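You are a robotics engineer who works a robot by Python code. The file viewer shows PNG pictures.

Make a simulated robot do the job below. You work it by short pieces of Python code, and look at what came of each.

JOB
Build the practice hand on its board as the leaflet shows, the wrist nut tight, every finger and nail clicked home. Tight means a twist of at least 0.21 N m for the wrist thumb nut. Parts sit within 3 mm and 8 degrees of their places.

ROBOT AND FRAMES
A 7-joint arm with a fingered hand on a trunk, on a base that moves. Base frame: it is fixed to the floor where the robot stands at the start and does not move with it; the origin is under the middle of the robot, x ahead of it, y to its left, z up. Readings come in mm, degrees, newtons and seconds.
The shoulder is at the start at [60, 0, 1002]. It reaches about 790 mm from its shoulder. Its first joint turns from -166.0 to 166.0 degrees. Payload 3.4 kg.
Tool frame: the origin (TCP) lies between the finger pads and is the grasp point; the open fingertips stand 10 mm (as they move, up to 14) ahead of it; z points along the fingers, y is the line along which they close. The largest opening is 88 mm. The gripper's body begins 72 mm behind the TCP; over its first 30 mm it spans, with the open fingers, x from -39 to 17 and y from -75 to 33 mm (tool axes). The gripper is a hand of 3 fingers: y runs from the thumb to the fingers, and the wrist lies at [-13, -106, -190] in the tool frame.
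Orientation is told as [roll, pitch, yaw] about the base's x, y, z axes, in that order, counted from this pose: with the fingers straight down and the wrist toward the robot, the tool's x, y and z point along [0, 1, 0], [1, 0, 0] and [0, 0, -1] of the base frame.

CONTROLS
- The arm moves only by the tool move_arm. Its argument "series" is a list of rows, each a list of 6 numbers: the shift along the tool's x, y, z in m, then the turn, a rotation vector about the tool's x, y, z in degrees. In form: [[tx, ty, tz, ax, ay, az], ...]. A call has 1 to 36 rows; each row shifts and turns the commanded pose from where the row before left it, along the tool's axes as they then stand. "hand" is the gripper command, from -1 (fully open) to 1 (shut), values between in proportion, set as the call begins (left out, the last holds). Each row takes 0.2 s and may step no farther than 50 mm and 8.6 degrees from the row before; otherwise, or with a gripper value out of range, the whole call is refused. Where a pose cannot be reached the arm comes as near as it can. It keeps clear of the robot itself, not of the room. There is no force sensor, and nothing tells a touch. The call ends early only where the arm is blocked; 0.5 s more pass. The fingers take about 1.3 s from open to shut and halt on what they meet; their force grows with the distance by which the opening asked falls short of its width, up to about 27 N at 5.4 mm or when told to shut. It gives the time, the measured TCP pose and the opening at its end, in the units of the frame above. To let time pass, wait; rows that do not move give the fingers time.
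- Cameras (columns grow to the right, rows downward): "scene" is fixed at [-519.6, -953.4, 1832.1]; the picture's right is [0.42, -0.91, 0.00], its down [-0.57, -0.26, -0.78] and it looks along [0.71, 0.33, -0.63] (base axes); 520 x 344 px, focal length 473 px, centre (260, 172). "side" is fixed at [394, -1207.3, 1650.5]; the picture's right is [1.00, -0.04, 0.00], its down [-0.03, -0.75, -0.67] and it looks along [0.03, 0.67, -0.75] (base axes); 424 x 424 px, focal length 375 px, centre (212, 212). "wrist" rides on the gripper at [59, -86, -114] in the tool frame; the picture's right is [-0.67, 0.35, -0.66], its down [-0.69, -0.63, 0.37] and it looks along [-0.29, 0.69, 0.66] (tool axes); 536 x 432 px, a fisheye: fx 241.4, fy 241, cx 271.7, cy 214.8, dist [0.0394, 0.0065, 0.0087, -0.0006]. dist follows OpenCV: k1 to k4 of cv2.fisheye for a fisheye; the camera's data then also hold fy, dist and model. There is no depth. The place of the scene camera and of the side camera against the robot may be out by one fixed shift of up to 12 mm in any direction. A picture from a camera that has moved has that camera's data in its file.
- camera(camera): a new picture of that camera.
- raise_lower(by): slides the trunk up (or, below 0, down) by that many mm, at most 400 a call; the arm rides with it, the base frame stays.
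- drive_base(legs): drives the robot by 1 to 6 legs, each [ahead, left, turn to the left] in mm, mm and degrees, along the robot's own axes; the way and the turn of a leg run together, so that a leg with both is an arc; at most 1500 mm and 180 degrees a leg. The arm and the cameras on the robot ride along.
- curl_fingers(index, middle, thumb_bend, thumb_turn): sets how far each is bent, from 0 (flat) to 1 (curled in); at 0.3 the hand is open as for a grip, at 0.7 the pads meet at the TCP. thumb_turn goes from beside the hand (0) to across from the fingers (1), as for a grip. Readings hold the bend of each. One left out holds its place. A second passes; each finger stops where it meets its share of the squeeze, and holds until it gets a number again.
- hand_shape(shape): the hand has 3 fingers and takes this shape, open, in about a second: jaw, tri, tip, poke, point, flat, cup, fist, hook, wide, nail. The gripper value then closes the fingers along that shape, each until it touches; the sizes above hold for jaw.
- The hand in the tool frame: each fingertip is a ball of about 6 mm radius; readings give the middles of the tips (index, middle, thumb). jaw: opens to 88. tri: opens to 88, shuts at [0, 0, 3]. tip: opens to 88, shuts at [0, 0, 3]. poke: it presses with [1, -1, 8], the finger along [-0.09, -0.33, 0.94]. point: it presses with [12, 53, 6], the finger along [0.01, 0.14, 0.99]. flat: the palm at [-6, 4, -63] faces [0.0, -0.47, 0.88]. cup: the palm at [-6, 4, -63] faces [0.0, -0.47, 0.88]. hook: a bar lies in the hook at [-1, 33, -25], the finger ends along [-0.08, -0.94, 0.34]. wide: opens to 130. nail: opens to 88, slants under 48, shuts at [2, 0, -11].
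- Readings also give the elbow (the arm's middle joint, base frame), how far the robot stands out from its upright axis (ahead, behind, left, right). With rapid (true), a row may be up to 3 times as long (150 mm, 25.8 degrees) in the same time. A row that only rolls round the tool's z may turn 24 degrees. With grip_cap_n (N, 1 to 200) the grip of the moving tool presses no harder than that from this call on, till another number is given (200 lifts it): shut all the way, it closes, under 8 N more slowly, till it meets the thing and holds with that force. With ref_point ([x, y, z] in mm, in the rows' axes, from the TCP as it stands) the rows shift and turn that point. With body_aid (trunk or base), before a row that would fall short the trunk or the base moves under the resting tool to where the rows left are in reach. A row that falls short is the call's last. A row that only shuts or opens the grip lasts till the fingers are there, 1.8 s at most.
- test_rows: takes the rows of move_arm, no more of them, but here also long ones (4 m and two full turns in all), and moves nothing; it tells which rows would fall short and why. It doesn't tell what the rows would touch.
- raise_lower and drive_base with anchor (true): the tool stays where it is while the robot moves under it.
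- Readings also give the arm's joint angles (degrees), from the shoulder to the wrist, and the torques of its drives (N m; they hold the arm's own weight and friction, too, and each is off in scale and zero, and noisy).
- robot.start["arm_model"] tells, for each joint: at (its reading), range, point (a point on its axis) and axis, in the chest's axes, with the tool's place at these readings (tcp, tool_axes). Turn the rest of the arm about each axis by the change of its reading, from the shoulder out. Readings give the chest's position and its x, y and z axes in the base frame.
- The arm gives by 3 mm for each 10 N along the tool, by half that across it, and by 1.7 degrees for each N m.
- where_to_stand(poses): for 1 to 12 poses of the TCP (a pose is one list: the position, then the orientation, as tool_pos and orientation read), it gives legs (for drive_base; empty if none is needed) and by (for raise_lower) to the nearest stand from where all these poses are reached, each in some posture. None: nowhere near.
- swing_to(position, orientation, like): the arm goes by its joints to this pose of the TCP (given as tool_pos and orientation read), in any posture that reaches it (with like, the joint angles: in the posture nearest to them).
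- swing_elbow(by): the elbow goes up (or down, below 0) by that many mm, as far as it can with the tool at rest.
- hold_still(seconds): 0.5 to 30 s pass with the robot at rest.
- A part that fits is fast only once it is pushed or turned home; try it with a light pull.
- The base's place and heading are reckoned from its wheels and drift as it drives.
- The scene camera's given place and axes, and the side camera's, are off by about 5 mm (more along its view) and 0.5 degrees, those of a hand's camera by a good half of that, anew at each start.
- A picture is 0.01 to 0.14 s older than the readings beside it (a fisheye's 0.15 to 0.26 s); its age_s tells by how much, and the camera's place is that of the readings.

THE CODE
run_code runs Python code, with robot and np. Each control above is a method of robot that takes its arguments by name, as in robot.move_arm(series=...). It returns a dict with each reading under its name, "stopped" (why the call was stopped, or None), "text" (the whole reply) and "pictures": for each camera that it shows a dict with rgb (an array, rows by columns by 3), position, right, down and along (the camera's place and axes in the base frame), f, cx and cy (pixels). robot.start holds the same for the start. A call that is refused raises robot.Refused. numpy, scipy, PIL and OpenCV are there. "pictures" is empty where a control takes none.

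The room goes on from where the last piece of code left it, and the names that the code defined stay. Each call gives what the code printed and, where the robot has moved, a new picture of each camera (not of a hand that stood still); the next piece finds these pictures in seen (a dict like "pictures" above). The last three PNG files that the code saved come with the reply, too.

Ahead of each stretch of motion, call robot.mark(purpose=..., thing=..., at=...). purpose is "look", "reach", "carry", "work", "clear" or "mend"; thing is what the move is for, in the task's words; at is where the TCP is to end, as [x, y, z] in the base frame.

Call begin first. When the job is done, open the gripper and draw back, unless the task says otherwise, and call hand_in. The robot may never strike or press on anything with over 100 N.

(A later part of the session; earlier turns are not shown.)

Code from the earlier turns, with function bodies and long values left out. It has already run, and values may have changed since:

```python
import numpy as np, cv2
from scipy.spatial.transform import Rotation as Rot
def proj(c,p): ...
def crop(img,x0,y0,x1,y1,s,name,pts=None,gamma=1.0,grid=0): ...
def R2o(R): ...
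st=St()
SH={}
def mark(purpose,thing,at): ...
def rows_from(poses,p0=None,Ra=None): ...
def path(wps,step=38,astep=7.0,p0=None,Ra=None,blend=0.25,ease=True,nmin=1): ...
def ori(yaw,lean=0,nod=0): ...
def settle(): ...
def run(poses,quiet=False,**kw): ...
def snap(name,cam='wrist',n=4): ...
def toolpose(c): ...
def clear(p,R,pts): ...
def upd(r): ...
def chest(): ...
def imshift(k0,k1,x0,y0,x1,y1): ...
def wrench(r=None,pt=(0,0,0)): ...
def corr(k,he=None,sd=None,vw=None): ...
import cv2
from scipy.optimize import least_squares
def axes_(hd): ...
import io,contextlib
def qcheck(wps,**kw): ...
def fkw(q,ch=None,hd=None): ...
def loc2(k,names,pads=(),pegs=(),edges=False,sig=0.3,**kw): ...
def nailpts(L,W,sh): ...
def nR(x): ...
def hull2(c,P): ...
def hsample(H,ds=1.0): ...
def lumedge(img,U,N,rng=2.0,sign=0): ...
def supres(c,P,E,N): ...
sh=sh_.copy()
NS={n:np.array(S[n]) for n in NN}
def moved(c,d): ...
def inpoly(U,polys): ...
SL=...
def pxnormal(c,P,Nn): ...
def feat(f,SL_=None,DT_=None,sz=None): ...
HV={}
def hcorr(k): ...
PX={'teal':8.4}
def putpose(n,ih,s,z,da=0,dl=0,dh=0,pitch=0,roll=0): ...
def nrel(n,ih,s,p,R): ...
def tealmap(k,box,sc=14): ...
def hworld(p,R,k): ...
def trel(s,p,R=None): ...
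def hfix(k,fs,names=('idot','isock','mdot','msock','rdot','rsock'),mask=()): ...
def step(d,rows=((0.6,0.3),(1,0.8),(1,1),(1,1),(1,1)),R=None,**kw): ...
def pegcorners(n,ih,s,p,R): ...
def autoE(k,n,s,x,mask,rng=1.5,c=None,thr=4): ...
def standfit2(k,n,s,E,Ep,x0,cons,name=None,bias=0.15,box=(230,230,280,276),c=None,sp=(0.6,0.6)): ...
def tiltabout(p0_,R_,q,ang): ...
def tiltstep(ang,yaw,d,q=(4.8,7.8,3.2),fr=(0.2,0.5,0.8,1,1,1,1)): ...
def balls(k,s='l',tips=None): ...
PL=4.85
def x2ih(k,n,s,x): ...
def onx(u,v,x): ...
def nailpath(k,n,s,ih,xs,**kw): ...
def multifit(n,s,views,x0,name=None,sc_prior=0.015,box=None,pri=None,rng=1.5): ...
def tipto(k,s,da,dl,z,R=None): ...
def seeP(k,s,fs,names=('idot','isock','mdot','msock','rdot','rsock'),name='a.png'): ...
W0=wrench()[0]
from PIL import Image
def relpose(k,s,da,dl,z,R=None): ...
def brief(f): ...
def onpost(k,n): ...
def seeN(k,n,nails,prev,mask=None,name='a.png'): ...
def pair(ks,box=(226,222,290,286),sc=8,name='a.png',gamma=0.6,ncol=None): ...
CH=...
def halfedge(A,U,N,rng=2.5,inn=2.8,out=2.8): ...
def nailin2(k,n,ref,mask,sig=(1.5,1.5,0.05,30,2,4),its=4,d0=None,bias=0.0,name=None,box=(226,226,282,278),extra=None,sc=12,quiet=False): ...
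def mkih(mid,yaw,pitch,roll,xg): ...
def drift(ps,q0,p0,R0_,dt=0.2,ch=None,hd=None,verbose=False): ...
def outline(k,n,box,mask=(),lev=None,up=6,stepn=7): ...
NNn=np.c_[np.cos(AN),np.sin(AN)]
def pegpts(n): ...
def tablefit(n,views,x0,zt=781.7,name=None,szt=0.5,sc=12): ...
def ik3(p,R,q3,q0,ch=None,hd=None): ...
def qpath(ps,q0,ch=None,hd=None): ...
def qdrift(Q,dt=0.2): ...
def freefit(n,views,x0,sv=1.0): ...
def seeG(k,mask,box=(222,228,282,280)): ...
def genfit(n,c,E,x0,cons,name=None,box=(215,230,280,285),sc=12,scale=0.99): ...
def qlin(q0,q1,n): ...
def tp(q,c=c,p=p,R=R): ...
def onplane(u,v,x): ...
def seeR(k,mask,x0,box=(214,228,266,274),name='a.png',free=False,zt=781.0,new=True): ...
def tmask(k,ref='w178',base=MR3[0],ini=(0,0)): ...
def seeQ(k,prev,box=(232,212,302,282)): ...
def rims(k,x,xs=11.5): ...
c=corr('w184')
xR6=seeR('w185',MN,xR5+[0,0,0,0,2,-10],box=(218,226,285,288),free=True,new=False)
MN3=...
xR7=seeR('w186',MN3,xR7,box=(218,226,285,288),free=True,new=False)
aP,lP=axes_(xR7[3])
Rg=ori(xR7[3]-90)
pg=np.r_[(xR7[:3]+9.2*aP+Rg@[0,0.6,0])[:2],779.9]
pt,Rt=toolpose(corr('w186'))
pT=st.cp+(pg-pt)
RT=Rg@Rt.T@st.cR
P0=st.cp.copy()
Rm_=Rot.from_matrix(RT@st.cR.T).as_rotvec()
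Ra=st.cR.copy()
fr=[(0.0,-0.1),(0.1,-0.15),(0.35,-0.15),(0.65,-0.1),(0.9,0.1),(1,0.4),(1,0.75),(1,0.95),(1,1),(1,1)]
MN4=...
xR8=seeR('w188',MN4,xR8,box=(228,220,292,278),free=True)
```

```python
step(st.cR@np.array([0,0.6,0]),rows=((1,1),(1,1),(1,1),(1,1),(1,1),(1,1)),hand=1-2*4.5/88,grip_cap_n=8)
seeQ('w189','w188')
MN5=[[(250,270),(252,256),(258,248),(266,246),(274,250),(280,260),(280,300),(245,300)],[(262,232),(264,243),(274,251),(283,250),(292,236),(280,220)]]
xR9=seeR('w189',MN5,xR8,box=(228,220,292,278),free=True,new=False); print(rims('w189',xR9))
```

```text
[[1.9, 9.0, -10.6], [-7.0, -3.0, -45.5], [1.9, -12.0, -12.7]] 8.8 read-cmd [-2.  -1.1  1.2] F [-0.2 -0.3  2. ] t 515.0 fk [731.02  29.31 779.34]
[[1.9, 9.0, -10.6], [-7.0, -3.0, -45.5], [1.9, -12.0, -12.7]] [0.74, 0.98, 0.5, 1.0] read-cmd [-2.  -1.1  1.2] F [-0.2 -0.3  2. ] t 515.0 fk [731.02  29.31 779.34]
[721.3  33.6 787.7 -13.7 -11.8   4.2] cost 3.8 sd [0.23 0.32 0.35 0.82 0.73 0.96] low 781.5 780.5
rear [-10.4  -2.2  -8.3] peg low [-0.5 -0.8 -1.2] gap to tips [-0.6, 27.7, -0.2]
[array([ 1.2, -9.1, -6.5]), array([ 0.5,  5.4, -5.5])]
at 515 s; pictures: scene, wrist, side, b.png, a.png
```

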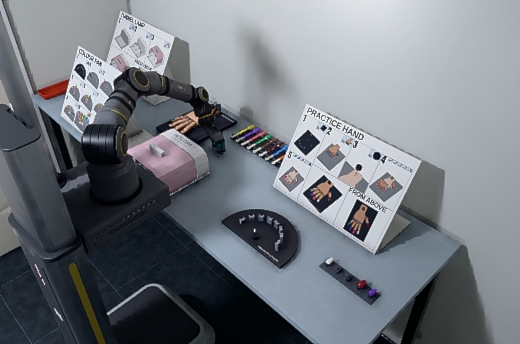

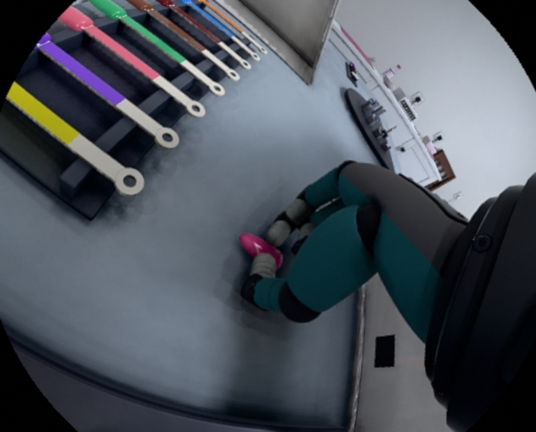

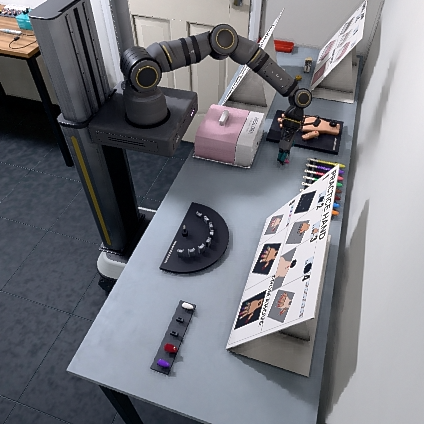

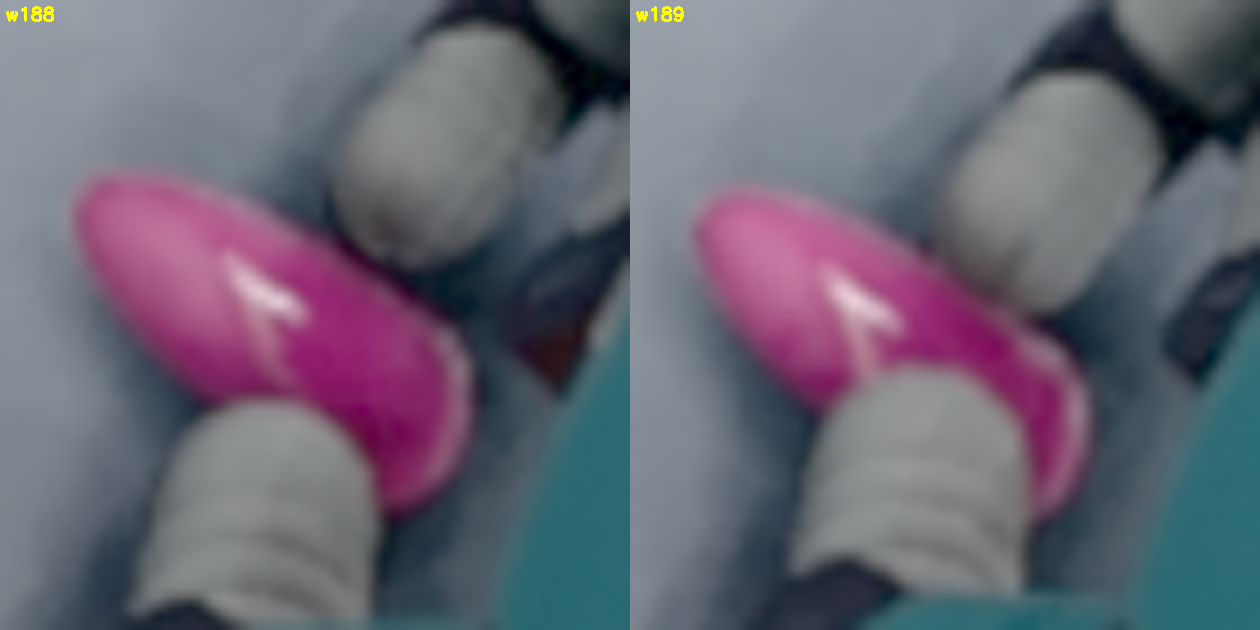

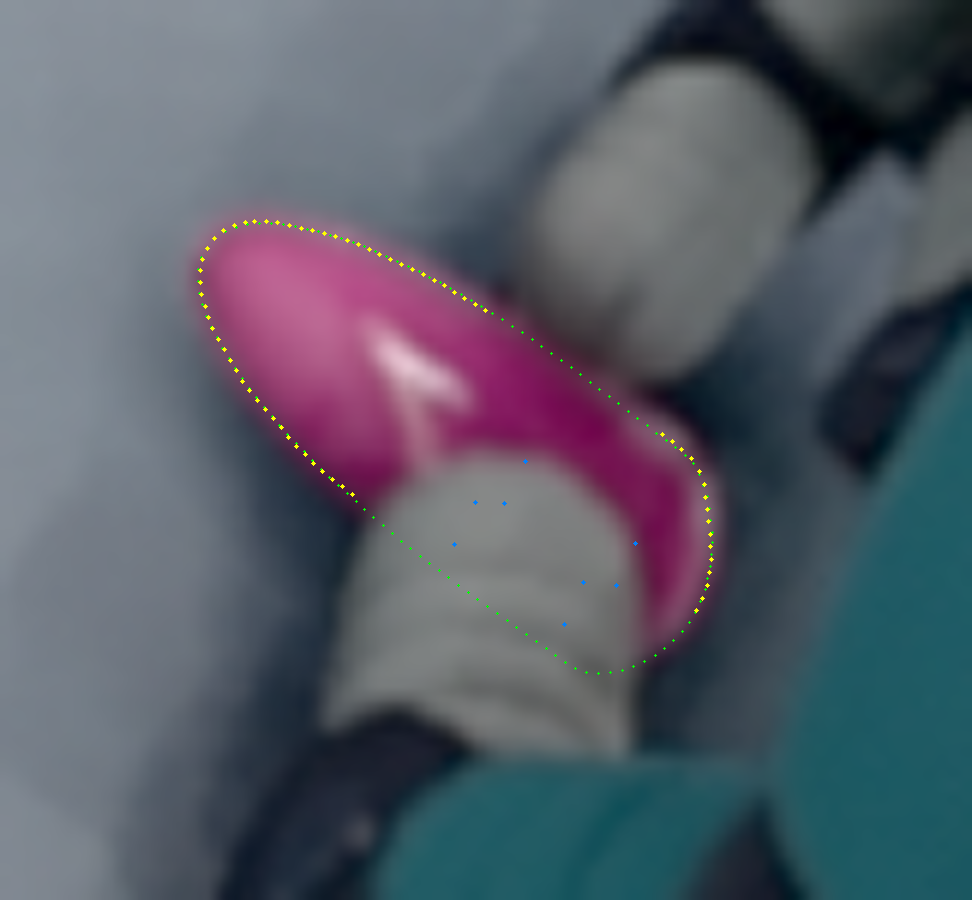

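```python
settle(); seeQ('w190','w189'); print(imshift('w189','w190',252,256,280,285),imshift('w189','w190',268,220,290,243))
xR9=seeR('w190',MN5,xR9,box=(228,220,292,278),free=True,new=False); print(rims('w190',xR9))
```

```text
[[1.9, 9.0, -10.6], [-7.0, -3.0, -45.5], [1.9, -12.0, -12.7]] 8.8 read-cmd [-2.  -1.1  1.2] F [ 0.  -0.3  2.2] t 515.5 fk [731.01  29.34 779.34]
(array([0.03, 0.  ]), 1.0) (array([-0.03,  0.03]), 1.0)
[[1.9, 9.0, -10.6], [-7.0, -3.0, -45.5], [1.9, -12.0, -12.7]] [0.74, 0.98, 0.5, 1.0] read-cmd [-2.  -1.1  1.2] F [ 0.  -0.3  2.2] t 515.5 fk [731.01  29.34 779.34]
[721.3  33.7 787.7 -13.9 -11.8   4.3] cost 3.7 sd [0.23 0.31 0.35 0.81 0.72 0.95] low 781.5 780.6
rear [-10.4  -2.3  -8.4] peg low [-0.5 -0.8 -1.2] gap to tips [-0.6, 27.7, -0.3]
[array([ 1.2, -9.1, -6.5]), array([ 0.5,  5.3, -5.5])]
at 516 s; pictures: scene, wrist, side, b.png, a.png
```

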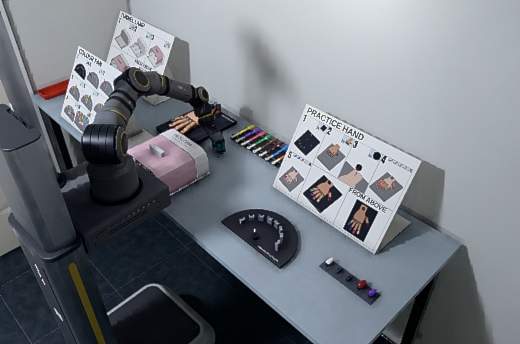

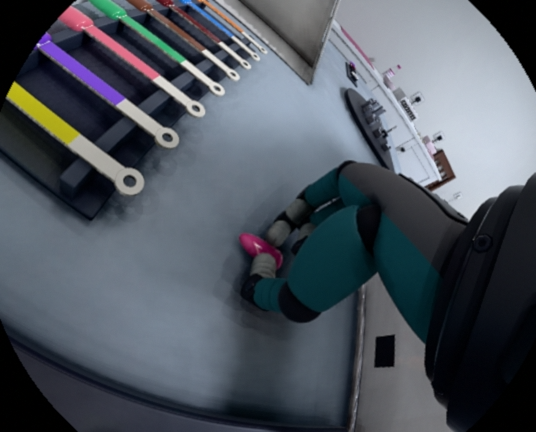

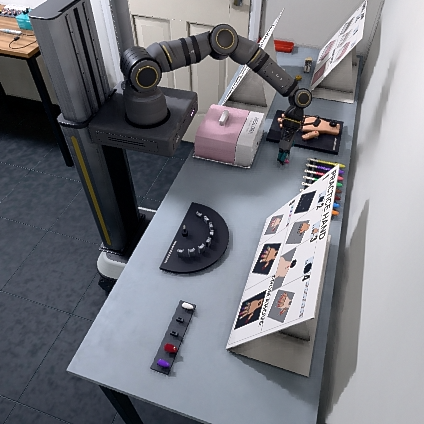

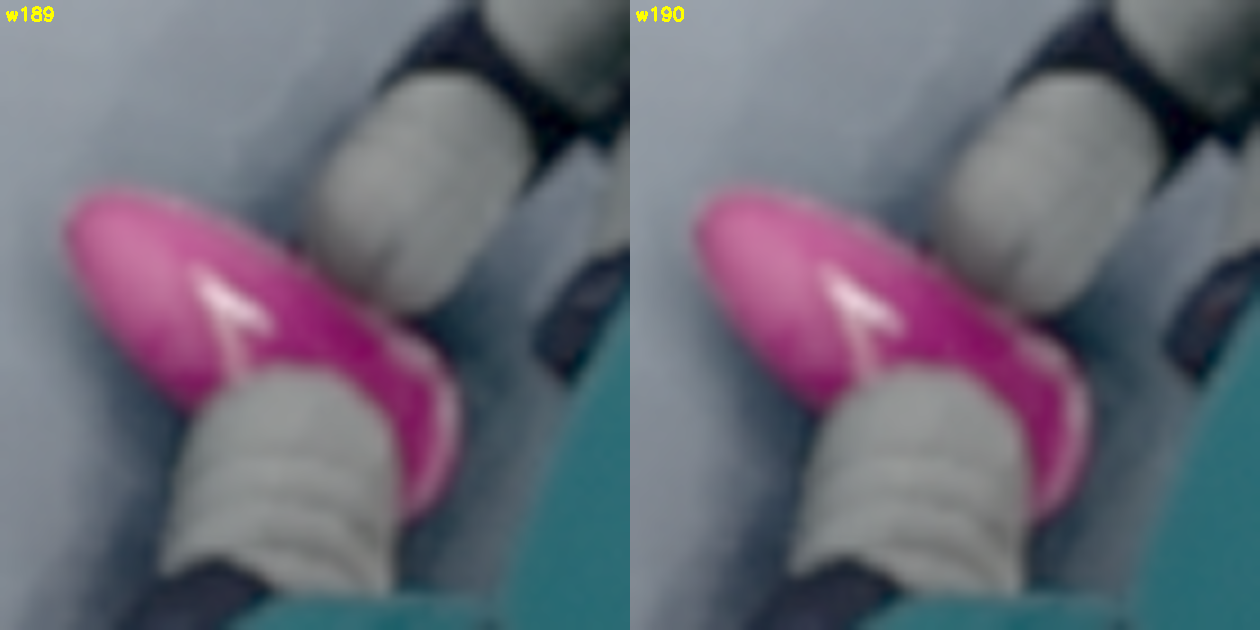

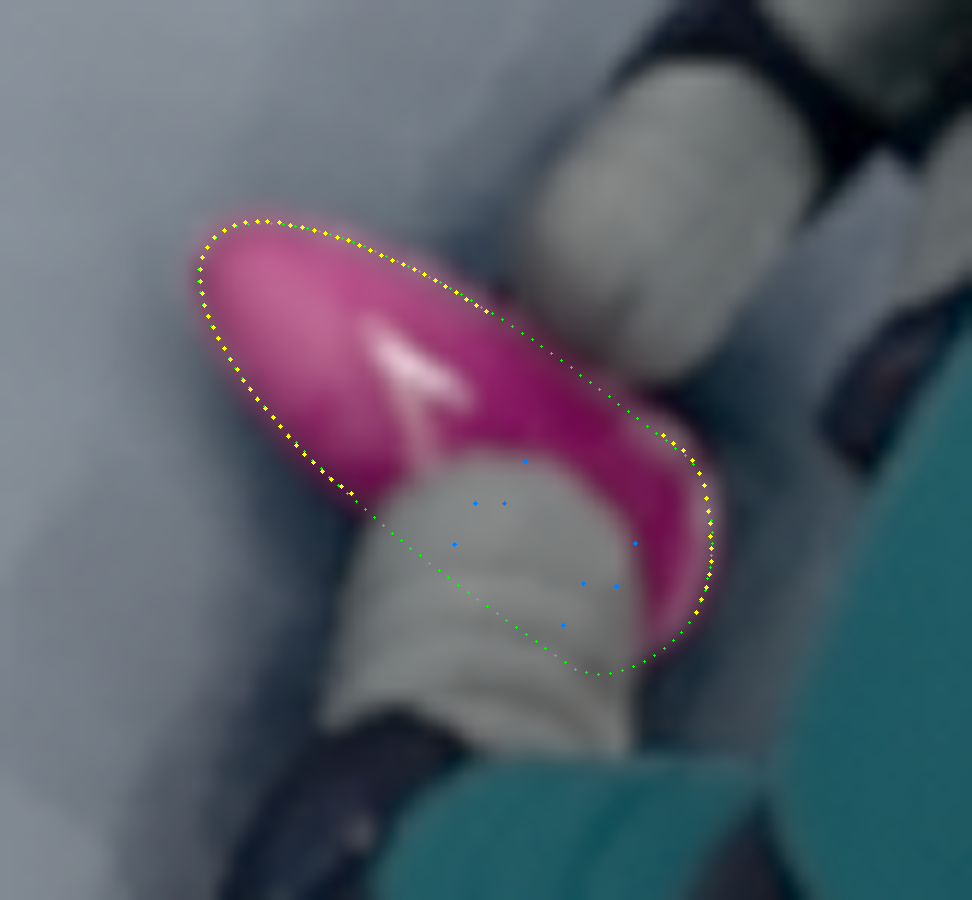

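```python
P0=st.cp.copy(); run([(P0+[0,0,z],st.cR) for z in (0.7,1.4,2.1,2.8,3.5,4.3,5.3,6.5,7.5,7.5)],quiet=True)
seeQ('w191','w190')
```

```text
[[1.9, 9.0, -10.6], [-5.9, -3.3, -47.1], [1.9, -12.0, -12.7]] 7.7 read-cmd [-1.7 -0.3  1.4] F [ 0.6  0.8 -0.5] t 517.7 fk [730.82  29.3  785.89]
at 518 s; pictures: scene, wrist, side, b.png
```

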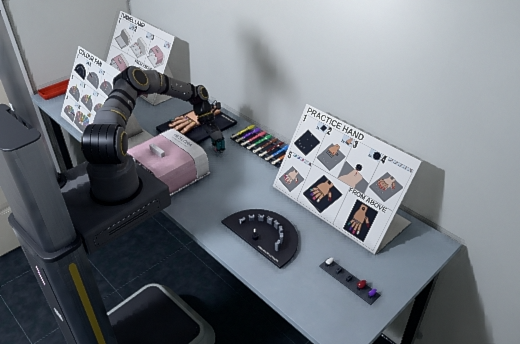

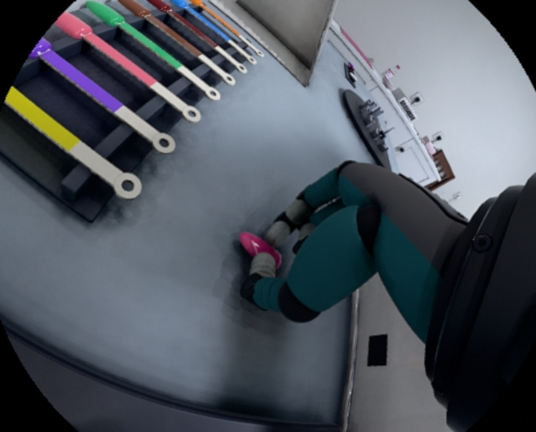

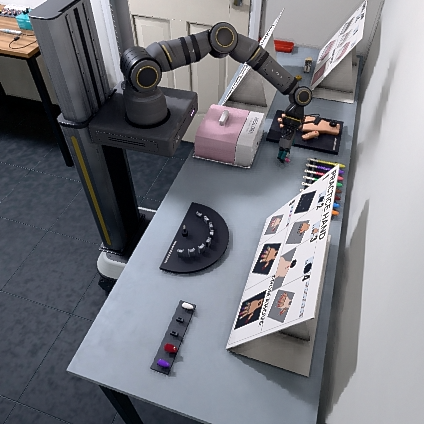

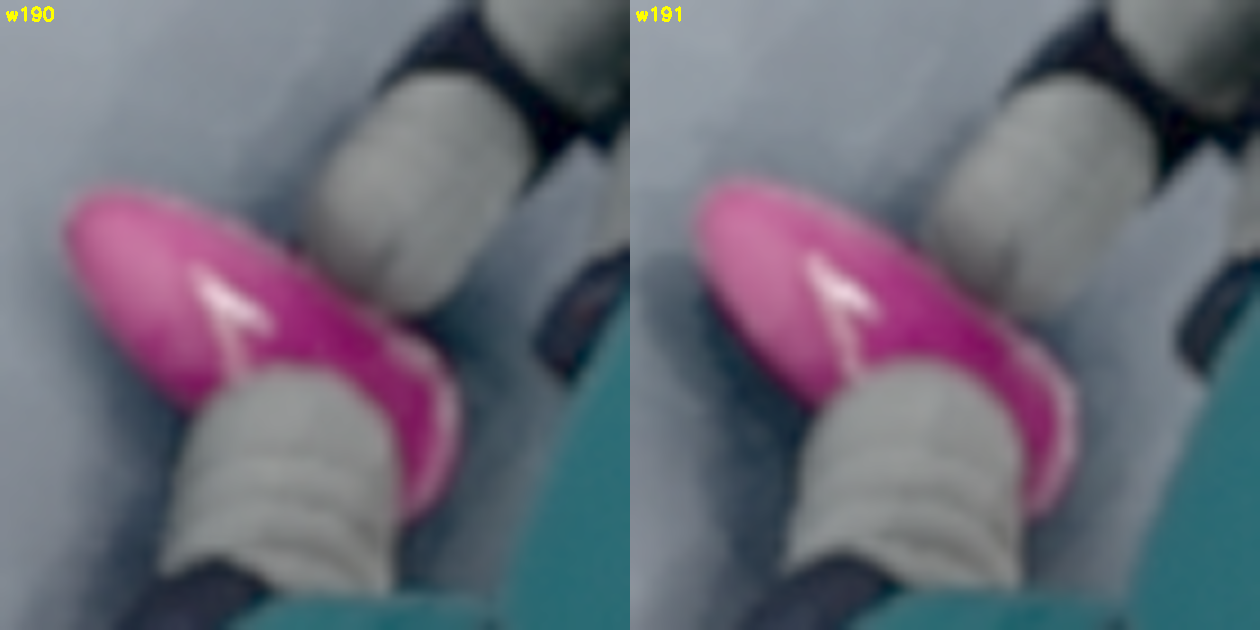

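```python
def inh(k,n,x0,mask,box=(228,220,292,278),zrim=-5.5,xs=12.0,name='a.png',scale=0.99,quiet=False,sz=0.15,sc=12):
    """nail's pose in the tool frame as x=[rear(3), yaw, pitch, roll] in axes (x, -y, -z)"""
    c=corr(k); p,R=toolpose(c); B=nailpts(*NS[n],sh)*scale; F_=np.diag([1.,-1,-1]); E=outline(k,n,box,mask=mask) if not isinstance(mask,np.ndarray) else mask
    def T(x,P): return (P@nR(x).T+x[:3])@F_
    def f(x):
        P=T(x,B)@R.T+p; return np.r_[(((E@NNn.T)-(np.asarray(proj(c,P))@NNn.T).max(0)).max(1))/0.35,(T(x,np.array([[xs,0,0]]))[0,2]-zrim)/sz]
    sol=least_squares(f,x0,loss='soft_l1',f_scale=1.5); x=sol.x
    if not quiet: print(k,'mid',T(x,np.array([[xs,0,0]]))[0].round(2),'peg end',T(x,np.array([[PX[n],0,-PL]]))[0].round(2),'yaw,pitch,roll',x[3:].round(1),'n',len(E),'cost',round(sol.cost,1),'sd',np.round(np.sqrt(np.diag(np.linalg.inv(sol.jac.T@sol.jac))),2))
    x0_,y0,x1,y1=box; im=cv2.resize((255*(c['rgb'][y0:y1,x0_:x1]/255.)**0.6).astype(np.uint8),None,fx=sc,fy=sc,interpolation=cv2.INTER_CUBIC)
    t=lambda q:(int(round((q[0]-x0_+0.5)*sc)),int(round((q[1]-y0+0.5)*sc)))
    for q in hsample(hull2(c,T(x,B)@R.T+p),1.0)[0]: cv2.circle(im,t(q),1,(0,255,0),-1)
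    for q in proj(c,T(x,pegpts(n))@R.T+p): cv2.circle(im,t(q),2,(0,128,255),-1)
    for q in E: cv2.circle(im,t(q),2,(255,255,0),-1)
    if name: Image.fromarray(im).save(name)
    return x
def toih(x): return np.diag([1.,-1,-1])@x[:3],np.diag([1.,-1,-1])@nR(x)
xi=inh('w190','pink',np.array([-10.4,2.2,8.3,-2,-12,4]),MN5,zrim=-5.9)
xi=inh('w191','pink',xi,MN5,zrim=-5.4)
print(st.q,st.cp,R2o(st.cR))
pm_=np.array([745,15,787.]); psis=np.linspace(-101.6,88,51)[1:]; p2=[(st.cp+(pm_-st.cp)*min(1,(i+1)/15),ori(a)) for i,a in enumerate(psis)]
Q=qpath(p2,st.q); d=qdrift(Q); print(Q[::5].round(),d.cumsum(0)[4::5].round())
ch,hd=chest(); print([round(clear(*fkw(q,ch,hd))[0]) for q in Q[::3]])
```

```text
w190 mid [ 1.32 -1.86 -5.91] peg end [-3.78 -2.36 -2.  ] yaw,pitch,roll [ -1.6 -11.3   4.2] n 68 cost 3.3 sd [0.1  0.29 0.24 1.2  1.16 0.83]
w191 mid [ 1.62 -1.87 -5.41] peg end [-3.22 -2.39 -1.18] yaw,pitch,roll [-2.  -7.6  4.2] n 68 cost 6.0 sd [0.09 0.31 0.23 1.19 1.06 0.79]
[-43.4  75.4 -38.6  65.    8.9  68.9 121.4] [731.65  30.38 786.54] [  -0.06    0.17 -101.59]
[[ -43.   75.  -39.   65.    9.   69.  121.]
 [ -48.   70.  -39.   77.    3.   53.  110.]
 [ -50.   66.  -39.   89.   -4.   35.   99.]
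 [ -50.   62.  -38.   98.  -11.   18.   88.]
 [ -47.   58.  -37.  105.  -20.    1.   78.]
 [ -41.   55.  -34.  109.  -32.  -13.   69.]
 [ -33.   54.  -32.  108.  -48.  -25.   63.]
 [ -28.   56.  -32.  104.  -65.  -37.   59.]
 [ -24.   60.  -33.   97.  -79.  -49.   56.]
 [ -21.   64.  -34.   87.  -90.  -61.   51.]
 [ -18.   70.  -35.   75. -100.  -71.   46.]] [[ 11.   6.   2.]
 [ 20.  19.   2.]
 [ 24.  37.   1.]
 [ 22.  55.   1.]
 [ 15.  71.   2.]
 [ 11.  88.   2.]
 [  9. 110.  -2.]
 [  5. 133.  -5.]
 [ -3. 152.  -8.]
 [-13. 165. -10.]]
[65, 57, 48, 41, 35, 30, 24, 21, 20, 17, 9, 4, 2, 5, 18, 29, 45]
at 518 s; pictures: a.png
```

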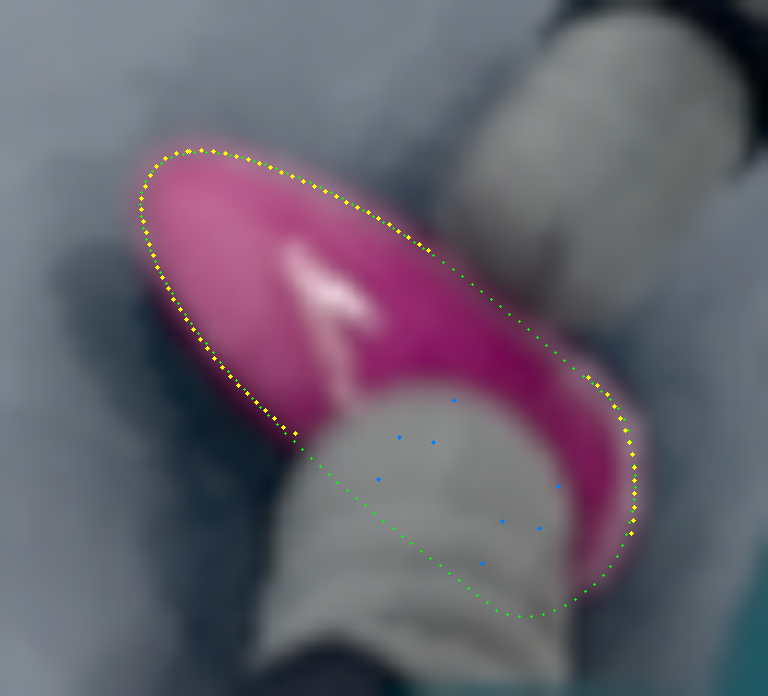

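```python
P0=st.cp.copy(); P1=np.array([742,25,789.]); n=17
ss=[0.5-0.5*np.cos(np.pi*(i+1)/n) for i in range(n)]
run([(P0+(P1-P0)*s,ori(-101.6+65*s)) for s in ss],quiet=True)
seeQ('w192','w191'); xi=inh('w192','pink',xi,MN5,zrim=-5.4); print(st.q)
```

```text
[[1.9, 9.0, -10.6], [-5.9, -3.3, -47.1], [1.9, -12.0, -12.7]] 7.7 read-cmd [-1.6 -0.8 -0.3] F [ 0.9  0.5 -1.3] t 521.4 fk [741.01  25.31 788.33]
w192 mid [ 1.87 -1.76 -5.4 ] peg end [-2.84 -2.23 -1.02] yaw,pitch,roll [-0.  -5.8  5.5] n 63 cost 5.6 sd [0.09 0.32 0.24 1.2  1.07 0.76]
[-51.3  60.  -38.  101.4 -13.1  11.8  84.1]
at 521 s; pictures: scene, wrist, side, b.png, a.png
```

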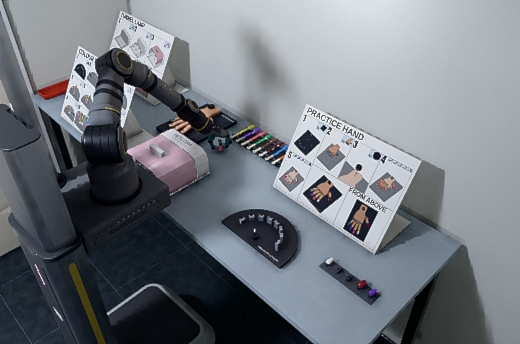

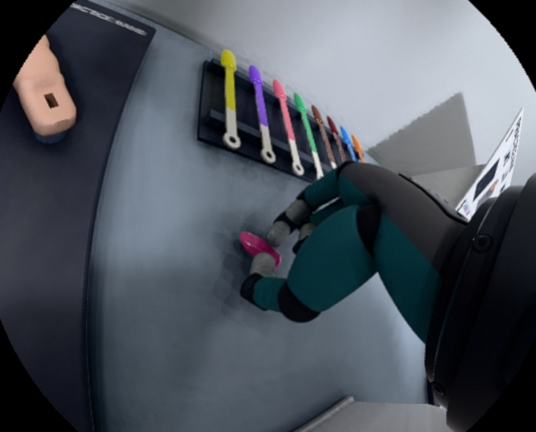

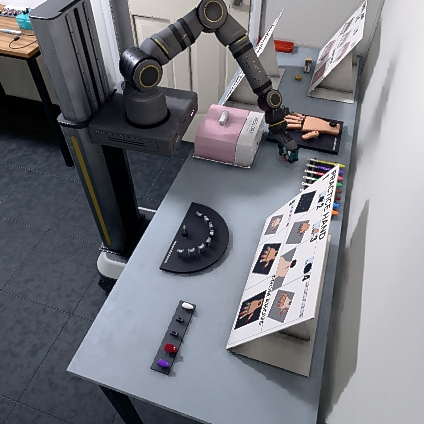

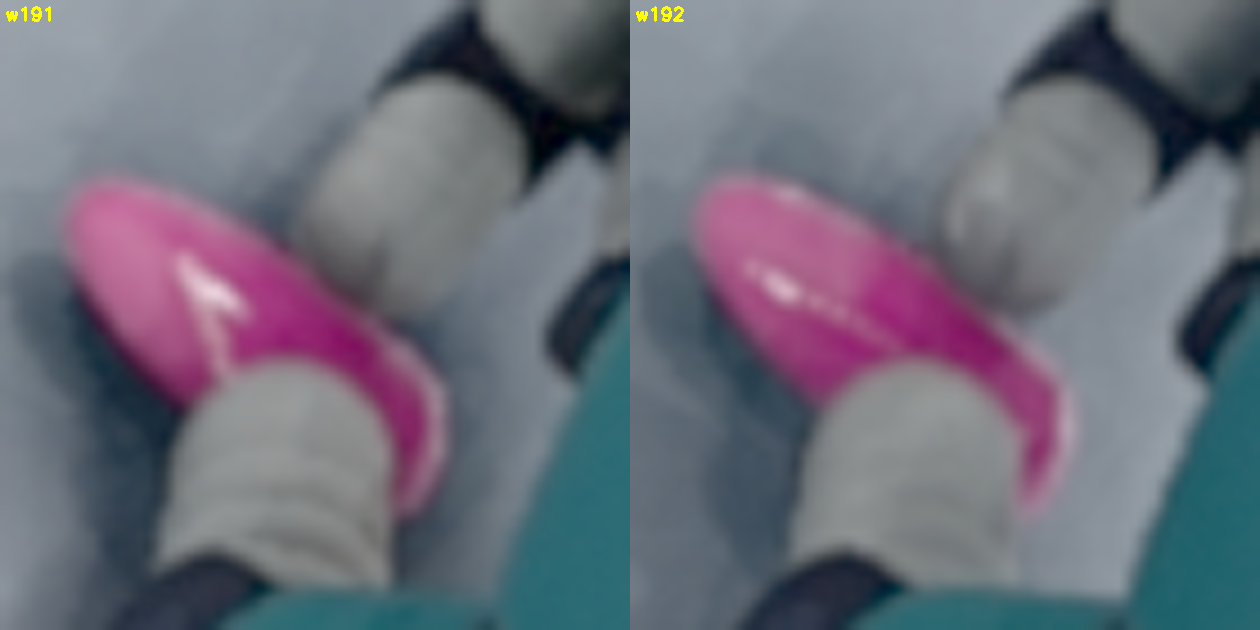

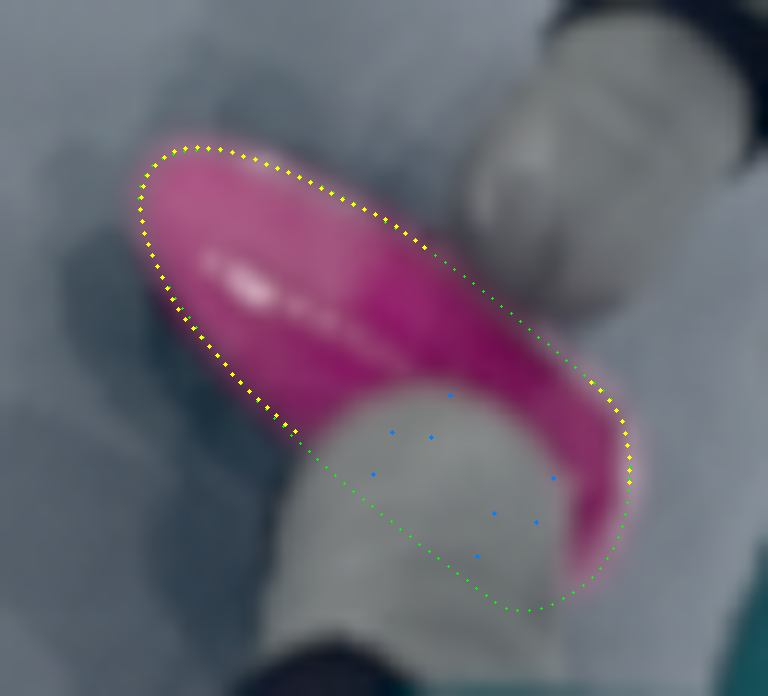

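```python
xh=xi.copy(); xh[4]=-4; xh[5]=4.5; ihp=toih(xh)
for z_ in (14,1):
    pT,RT=putpose('pink',ihp,'m',z_); print(pT,R2o(RT))
pH,RH=putpose('pink',ihp,'m',15); pE,RE=putpose('pink',ihp,'m',1)
wp=[(np.array([745,25,812.]),ori(5)),(np.array([738,55,838.]),ori(45)),(np.array([700,165,850.]),RH@Rot.from_euler('z',10,degrees=True).as_matrix()),(pH+[1,-4,9],RH),(pH,RH)]
print(qcheck(wp+[(pE,RE)],step=16,astep=4.5)[0])
ps=path(wp,p0=st.cp,Ra=st.cR,step=20,astep=5); Q=qpath(ps,st.q); print(len(ps),qdrift(Q).cumsum(0)[-1].round(),np.abs(np.diff(Q,axis=0)).max(0).round(1))
ch,hd=chest(); print([round(clear(*fkw(q,ch,hd))[0]) for q in Q[::2]])
print(robot.test_rows(series=rows_from(ps,st.cp,st.cR)[:36])['text'][:200])
```

```text
[677.1  227.09 826.34] [ 4.   -4.5  88.48]
[677.1  227.09 813.34] [ 4.   -4.5  88.48]
min clearance 15 ('cam', 'lamp') at [677.0, 227.0, 813.0] | end 15 ('cam', 'lamp') ik err 0.0 q [ -33.   58.  -17.   85. -102.  -54.   60.] elbow [ 477.   66. 1208.]
29 [-43. 135.   6.] [2.7 1.5 1.6 2.3 5.7 3.8 2.8]
[22, 24, 25, 28, 31, 29, 30, 34, 40, 45, 48, 51, 53, 47, 34]
every row is in reach
fingertips at the last pose, as now bent (base frame): [[716.0, -1.0, 836.0], [723.0, -20.0, 871.0], [710.0, -21.0, 836.0]]
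at 521 s; pictures: scene, wrist, side
```

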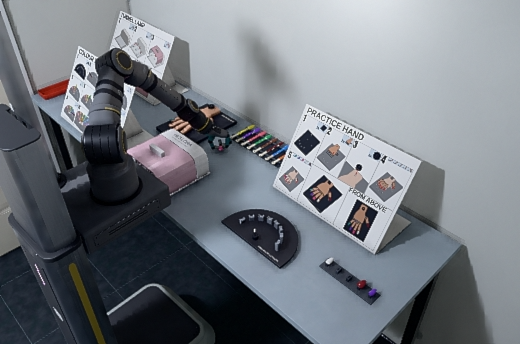

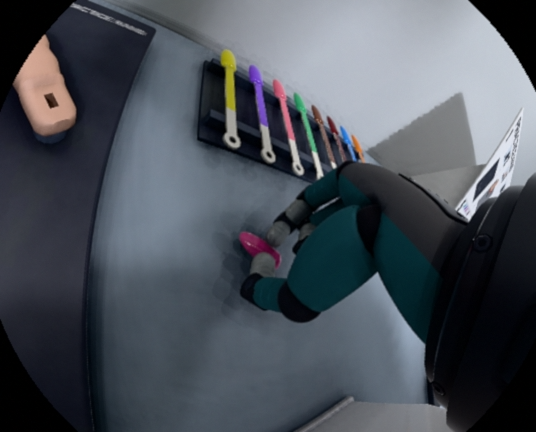

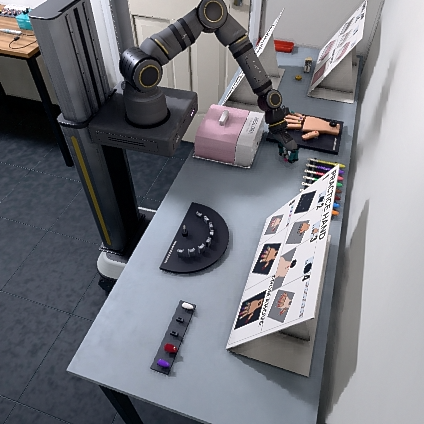

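```python
run(ps+[(pH,RH)],quiet=True)
seeQ('w193','w192'); xi=inh('w193','pink',xi,MN5,zrim=-5.4); print(st.q)
p,R=hfix('w193',['si','di','dm','dt','st'],names=('idot','isock','mdot')); print(nrel('pink',toih(xi),'m',p,R))
c=hcorr('w193'); crop(SH['w193']['rgb']*1.0,200,200,380,432,4.5,'c.png',gamma=0.7,pts=np.vstack([proj(c,feat(f)[0]) for f in ['dt','di','dm','si','sm','st']]))
```

```text
[[1.9, 9.0, -10.6], [-5.9, -3.3, -47.1], [1.9, -12.0, -12.7]] 7.8 read-cmd [-3.   0.2 -0.2] F [-1.2 -0.8 -0.3] t 527.5 fk [676.41 228.01 827.63]
w193 mid [ 2.08 -1.59 -5.39] peg end [-2.78 -2.29 -1.21] yaw,pitch,roll [-1.  -7.9  7.2] n 65 cost 8.9 sd [0.09 0.37 0.28 1.44 1.29 0.8 ]
[ -29.8   54.7  -12.7   86.2 -106.7  -51.2   62.2]
hloc w193 [ 1.01  0.96 -0.63  0.22  0.02 -0.28] rms 0.55 tool [674.   225.63 830.28] [ 4.02 -4.53 87.83] [20, 2, 20, 20, 9]
[-3.3  -1.47 17.88 -1.94 -3.82  2.78]
Traceback (most recent call last):
  File "code362", line 4, in <module>
    c=hcorr('w193'); crop(SH['w193']['rgb']*1.0,200,200,380,432,4.5,'c.png',gamma=0.7,pts=np.vstack([proj(c,feat(f)[0]) for f in ['dt','di','dm','si','sm','st']]))
                     ~~~~^^^^^^^^^^^^^^^^^^^^^^^^^^^^^^^^^^^^^^^^^^^^^^^^^^^^^^^^^^^^^^^^^^^^^^^^^^^^^^^^^^^^^^^^^^^^^^^^^^^^^^^^^^^^^^^^^^^^^^^^^^^^^^^^^^^^^^^^^^
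TypeError: 'float' object cannot be interpreted as an integer
at 528 s; pictures: scene, wrist, side, b.png, a.png
```

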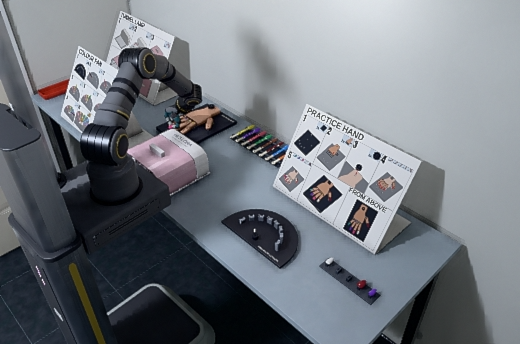

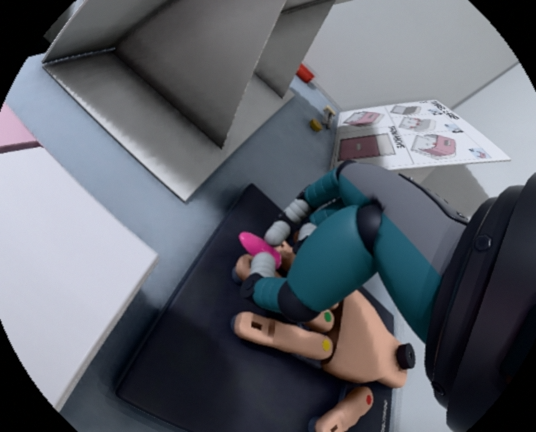

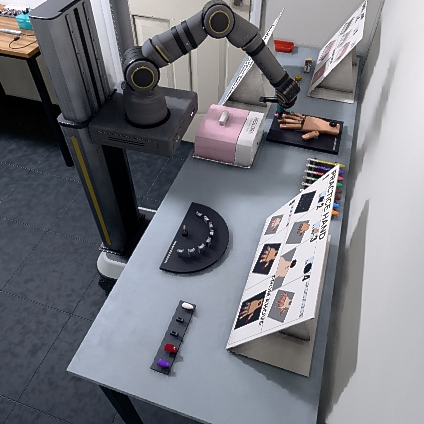

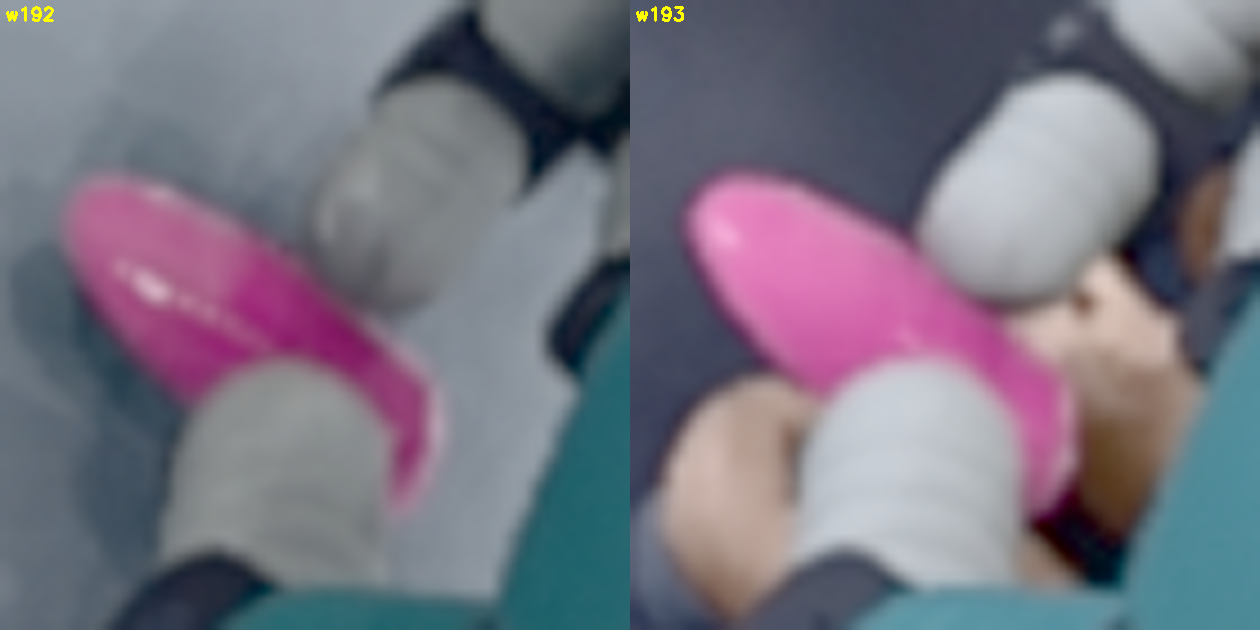

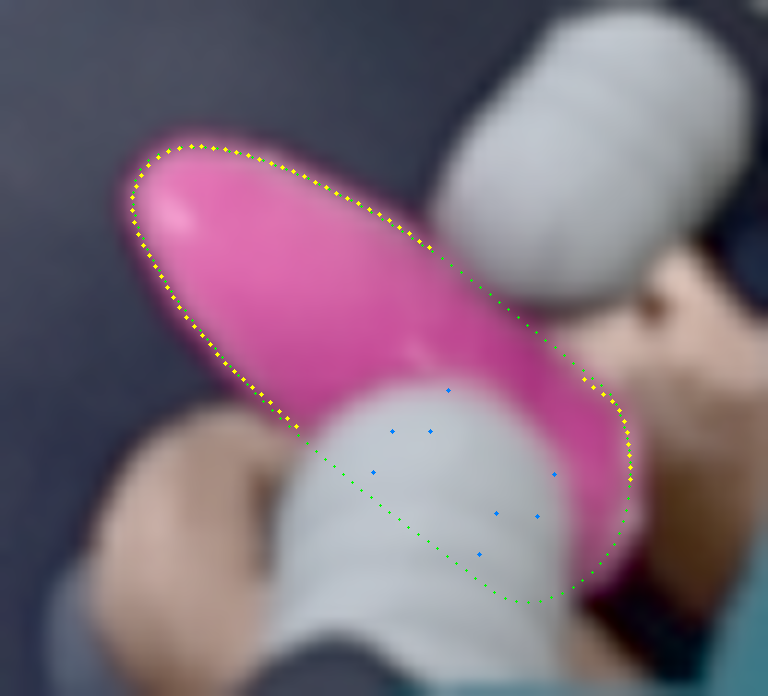

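```python
DC={'i':lambda im:(im[...,0]+im[...,1])/2-im[...,2],'m':lambda im:im[...,1]-im[...,0],'t':lambda im:im[...,0]-im[...,1],'r':lambda im:im[...,2]-im[...,0]}
NPOSE={}
def hloc2(k,fs,mask=(),init=None,its=4,sr=0.15,syaw=0.3,name=None,box=(215,200,385,432),sc=4,quiet=False):
    c0=corr(k); d=np.zeros(6) if init is None else np.array(init,float); im=c0['rgb'].astype(float)
    for it in range(its):
        c=moved(c0,d); G=[]; rng=3.0 if it==0 else 1.3
        for ft in fs:
            if ft[0]=='n':
                n,P=NPOSE[ft[1]]; U,N=hsample(hull2(c,P),2.0); E,g=halfedge(CH[n](im),U,N,rng); m=(U[:,1]<428)&~inpoly(U,mask)&(g>0.45*np.median(g)); G.append((ft,m,E,N,np.full(len(U),0.6),P)); continue
            P,Nn=feat(ft); U,N=pxnormal(c,P,Nn); m=(U[:,1]<428)&(U[:,0]>3)&~inpoly(U,mask)
            if ft[0]=='d' and ft[1]=='i': E,g=halfedge(DC['i'](im),U,N,rng,2.5,2.5); m&=g>12; w=np.full(len(U),0.6)
            else: E,g,off=lumedge(c['rgb'],U,N,rng,-1); m&=g>6; w=np.minimum(g/20,1)
            G.append((ft,m,E,N,w,P))
        def f(d):
            c=moved(c0,d); return np.concatenate([((supres(c,P,E,N) if ft[0]=='n' else ((E-np.asarray(proj(c,P)))*N).sum(1))*w/0.3)[m] for ft,m,E,N,w,P in G]+[d/[3,3,3,sr,sr,syaw]])
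        sol=least_squares(f,d,loss='soft_l1',f_scale=1.5); d=sol.x
    HV[k]=d; c=hcorr(k); p,R=toolpose(c)
    if not quiet: print('hloc',k,np.round(d,2),'rms',round(np.sqrt(np.mean(sol.fun**2)),2),'sd',np.sqrt(np.diag(np.linalg.inv(sol.jac.T@sol.jac))).round(2),'tool',p,R2o(R),[int(g[1].sum()) for g in G])
    if name: crop(c['rgb']*1.0,*box,sc,name,gamma=0.7,pts=np.vstack([g[2][g[1]] for g in G]))
    return p,R
HAND=[[(238,296),(246,275),(256,250),(280,222),(330,170),(420,200),(420,300),(372,280),(345,297),(322,312),(312,322),(296,326),(280,316),(256,314)]]
p,R=hloc2('w193',['si','di','dm','dt'],mask=HAND,name='c.png'); print(nrel('pink',toih(xi),'m',p,R))
p,R=hloc2('w193',['si','di','dt'],mask=HAND); print(nrel('pink',toih(xi),'m',p,R))
p,R=hloc2('w193',['si','di','dm'],mask=HAND); print(nrel('pink',toih(xi),'m',p,R))
```

```text
hloc w193 [ 0.95  0.92 -0.6   0.11  0.04 -0.28] rms 0.61 sd [0.24 0.19 0.37 0.13 0.12 0.07] tool [673.95 225.59 830.3 ] [ 4.04 -4.41 87.82] [20, 20, 20, 20]
[-3.35 -1.5  17.91 -1.94 -3.8   2.89]
hloc w193 [ 1.25  1.17 -1.18 -0.05 -0.06 -0.35] rms 0.57 sd [0.31 0.24 0.48 0.15 0.14 0.09] tool [674.24 225.84 829.72] [ 3.92 -4.26 87.76] [20, 20, 20]
[-3.07 -1.23 17.34 -2.   -3.92  3.04]
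hloc w193 [ 0.85  0.85 -0.36  0.1   0.13 -0.33] rms 0.63 sd [0.28 0.22 0.47 0.16 0.18 0.1 ] tool [673.84 225.52 830.54] [ 4.12 -4.41 87.77] [20, 20, 20]
[-3.44 -1.58 18.14 -1.99 -3.72  2.9 ]
at 528 s; pictures: c.png
```

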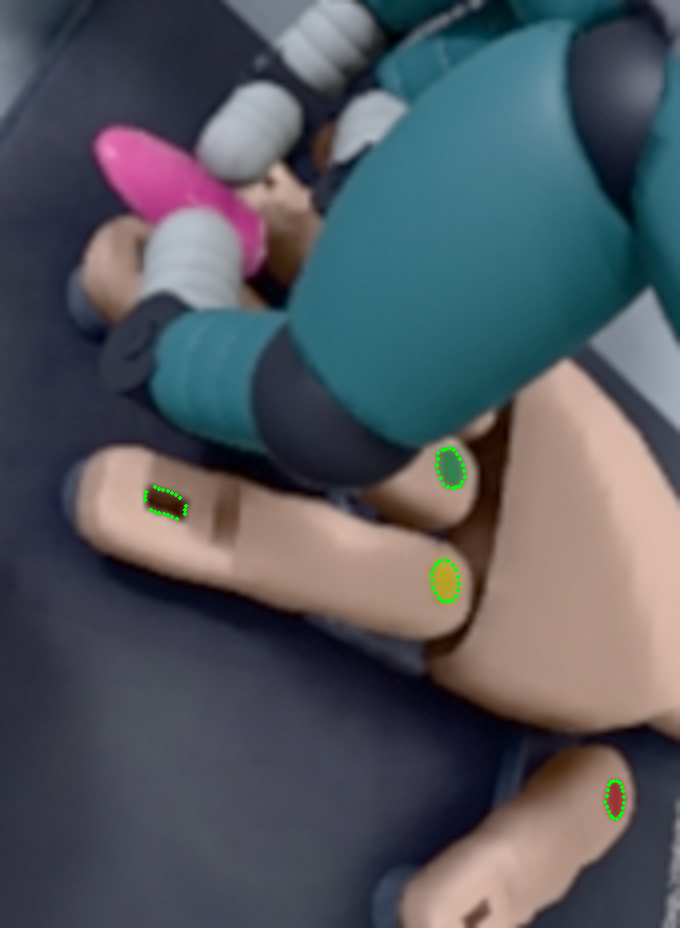

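```python
def pegend(n,x): return toih(x)[0]+toih(x)[1]@np.array([PX[n],0,-PL])
def aimpeg(k,n,s,x,z,da=0,dl=0,R=None):
    o,hd=SL[s]; a,l=axes_(hd); R=toolpose(hcorr(k))[1] if R is None else R
    return hworld(o+da*a+dl*l+[0,0,z]-R@pegend(n,x),R,k)
def glide(pT,RT,fr=((0.3,0.08),(0.7,0.3),(0.95,0.58),(1,0.82),(1,0.95),(1,1),(1,1),(1,1)),**kw):
    P0=st.cp.copy(); Ra=st.cR.copy(); Rm_=Rot.from_matrix(RT@Ra.T).as_rotvec()
    run([(P0+(pT-P0)*[f,f,g],Rot.from_rotvec(Rm_*f).as_matrix()@Ra) for f,g in fr],quiet=True,**kw)
def seeI(k,n,s,x,fs,names,mask,prev,zrim=-5.4,xs=12.0,box=(228,220,292,278),hm=None):
    snap(k); print(st.r['fingertips'],st.r['width'],'read-cmd',np.round(st.p-st.cp,1),'F',np.round(wrench()[0]-W0,1),'t',st.r['time_s'])
    x=inh(k,n,x,mask,zrim=zrim,xs=xs,box=box)
    with contextlib.redirect_stdout(io.StringIO()): loc2(k,list(names),sxy=4,syaw=0.4,sz=3)
    p,R=hloc2(k,fs,mask=HAND if hm is None else hm,name='c.png'); print('PEG END',trel(s,p+R@pegend(n,x)),'nail',nrel(n,toih(x),s,p,R),'located-cmd',(p-st.cp).round(1))
    pair([prev,k],box=(222,212,312,302),sc=7,name='b.png',gamma=0.6); return x
hloc2('w193',['si','di','dm','dt'],mask=HAND)
xh=xi.copy(); xh[3:]=[-0.5,-5,4.5]; RT=putpose('pink',toih(xh),'m',5)[1]
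pT,RT=aimpeg('w193','pink','m',xi,1.8,R=RT); print(pT-st.cp,R2o(RT))
mark('carry','pink nail',pT-[0,0,5]); glide(pT,RT)
FM=['si','di','dm','dt']; NM=('idot','isock','mdot')
xi=seeI('w194','pink','m',xi,FM,NM,MN5,'w193')
```

```text
hloc w193 [ 0.95  0.92 -0.6   0.11  0.04 -0.28] rms 0.61 sd [0.24 0.19 0.37 0.13 0.12 0.07] tool [673.95 225.59 830.3 ] [ 4.04 -4.41 87.82] [20, 20, 20, 20]
[  3.02   1.62 -11.22] [ 4.92 -4.64 89.6 ]
[[3.3, 8.1, -10.1], [-7.2, -1.9, -47.5], [2.2, -12.3, -11.3]] 7.1 read-cmd [-2.  -0.5  1.4] F [0.2 0.5 1.6] t 529.7
w194 mid [ 2.11 -1.4  -5.4 ] peg end [-2.96 -1.86 -1.43] yaw,pitch,roll [ -1.5 -10.7   3.9] n 67 cost 6.3 sd [0.1  0.4  0.29 1.57 1.39 0.8 ]
hloc w194 [ 0.37  1.23 -0.1  -0.06 -0.02 -0.81] rms 0.57 sd [0.24 0.19 0.32 0.11 0.11 0.07] tool [677.12 228.49 817.  ] [ 4.85 -4.91 89.26] [20, 20, 20, 20]
PEG END [ 0.33  1.72 -0.04] nail [-0.16  1.65  4.78 -1.13 -5.69 -0.93] located-cmd [-3.  -0.2  0.9]
at 530 s; pictures: scene, wrist, side, a.png, c.png, b.png
```

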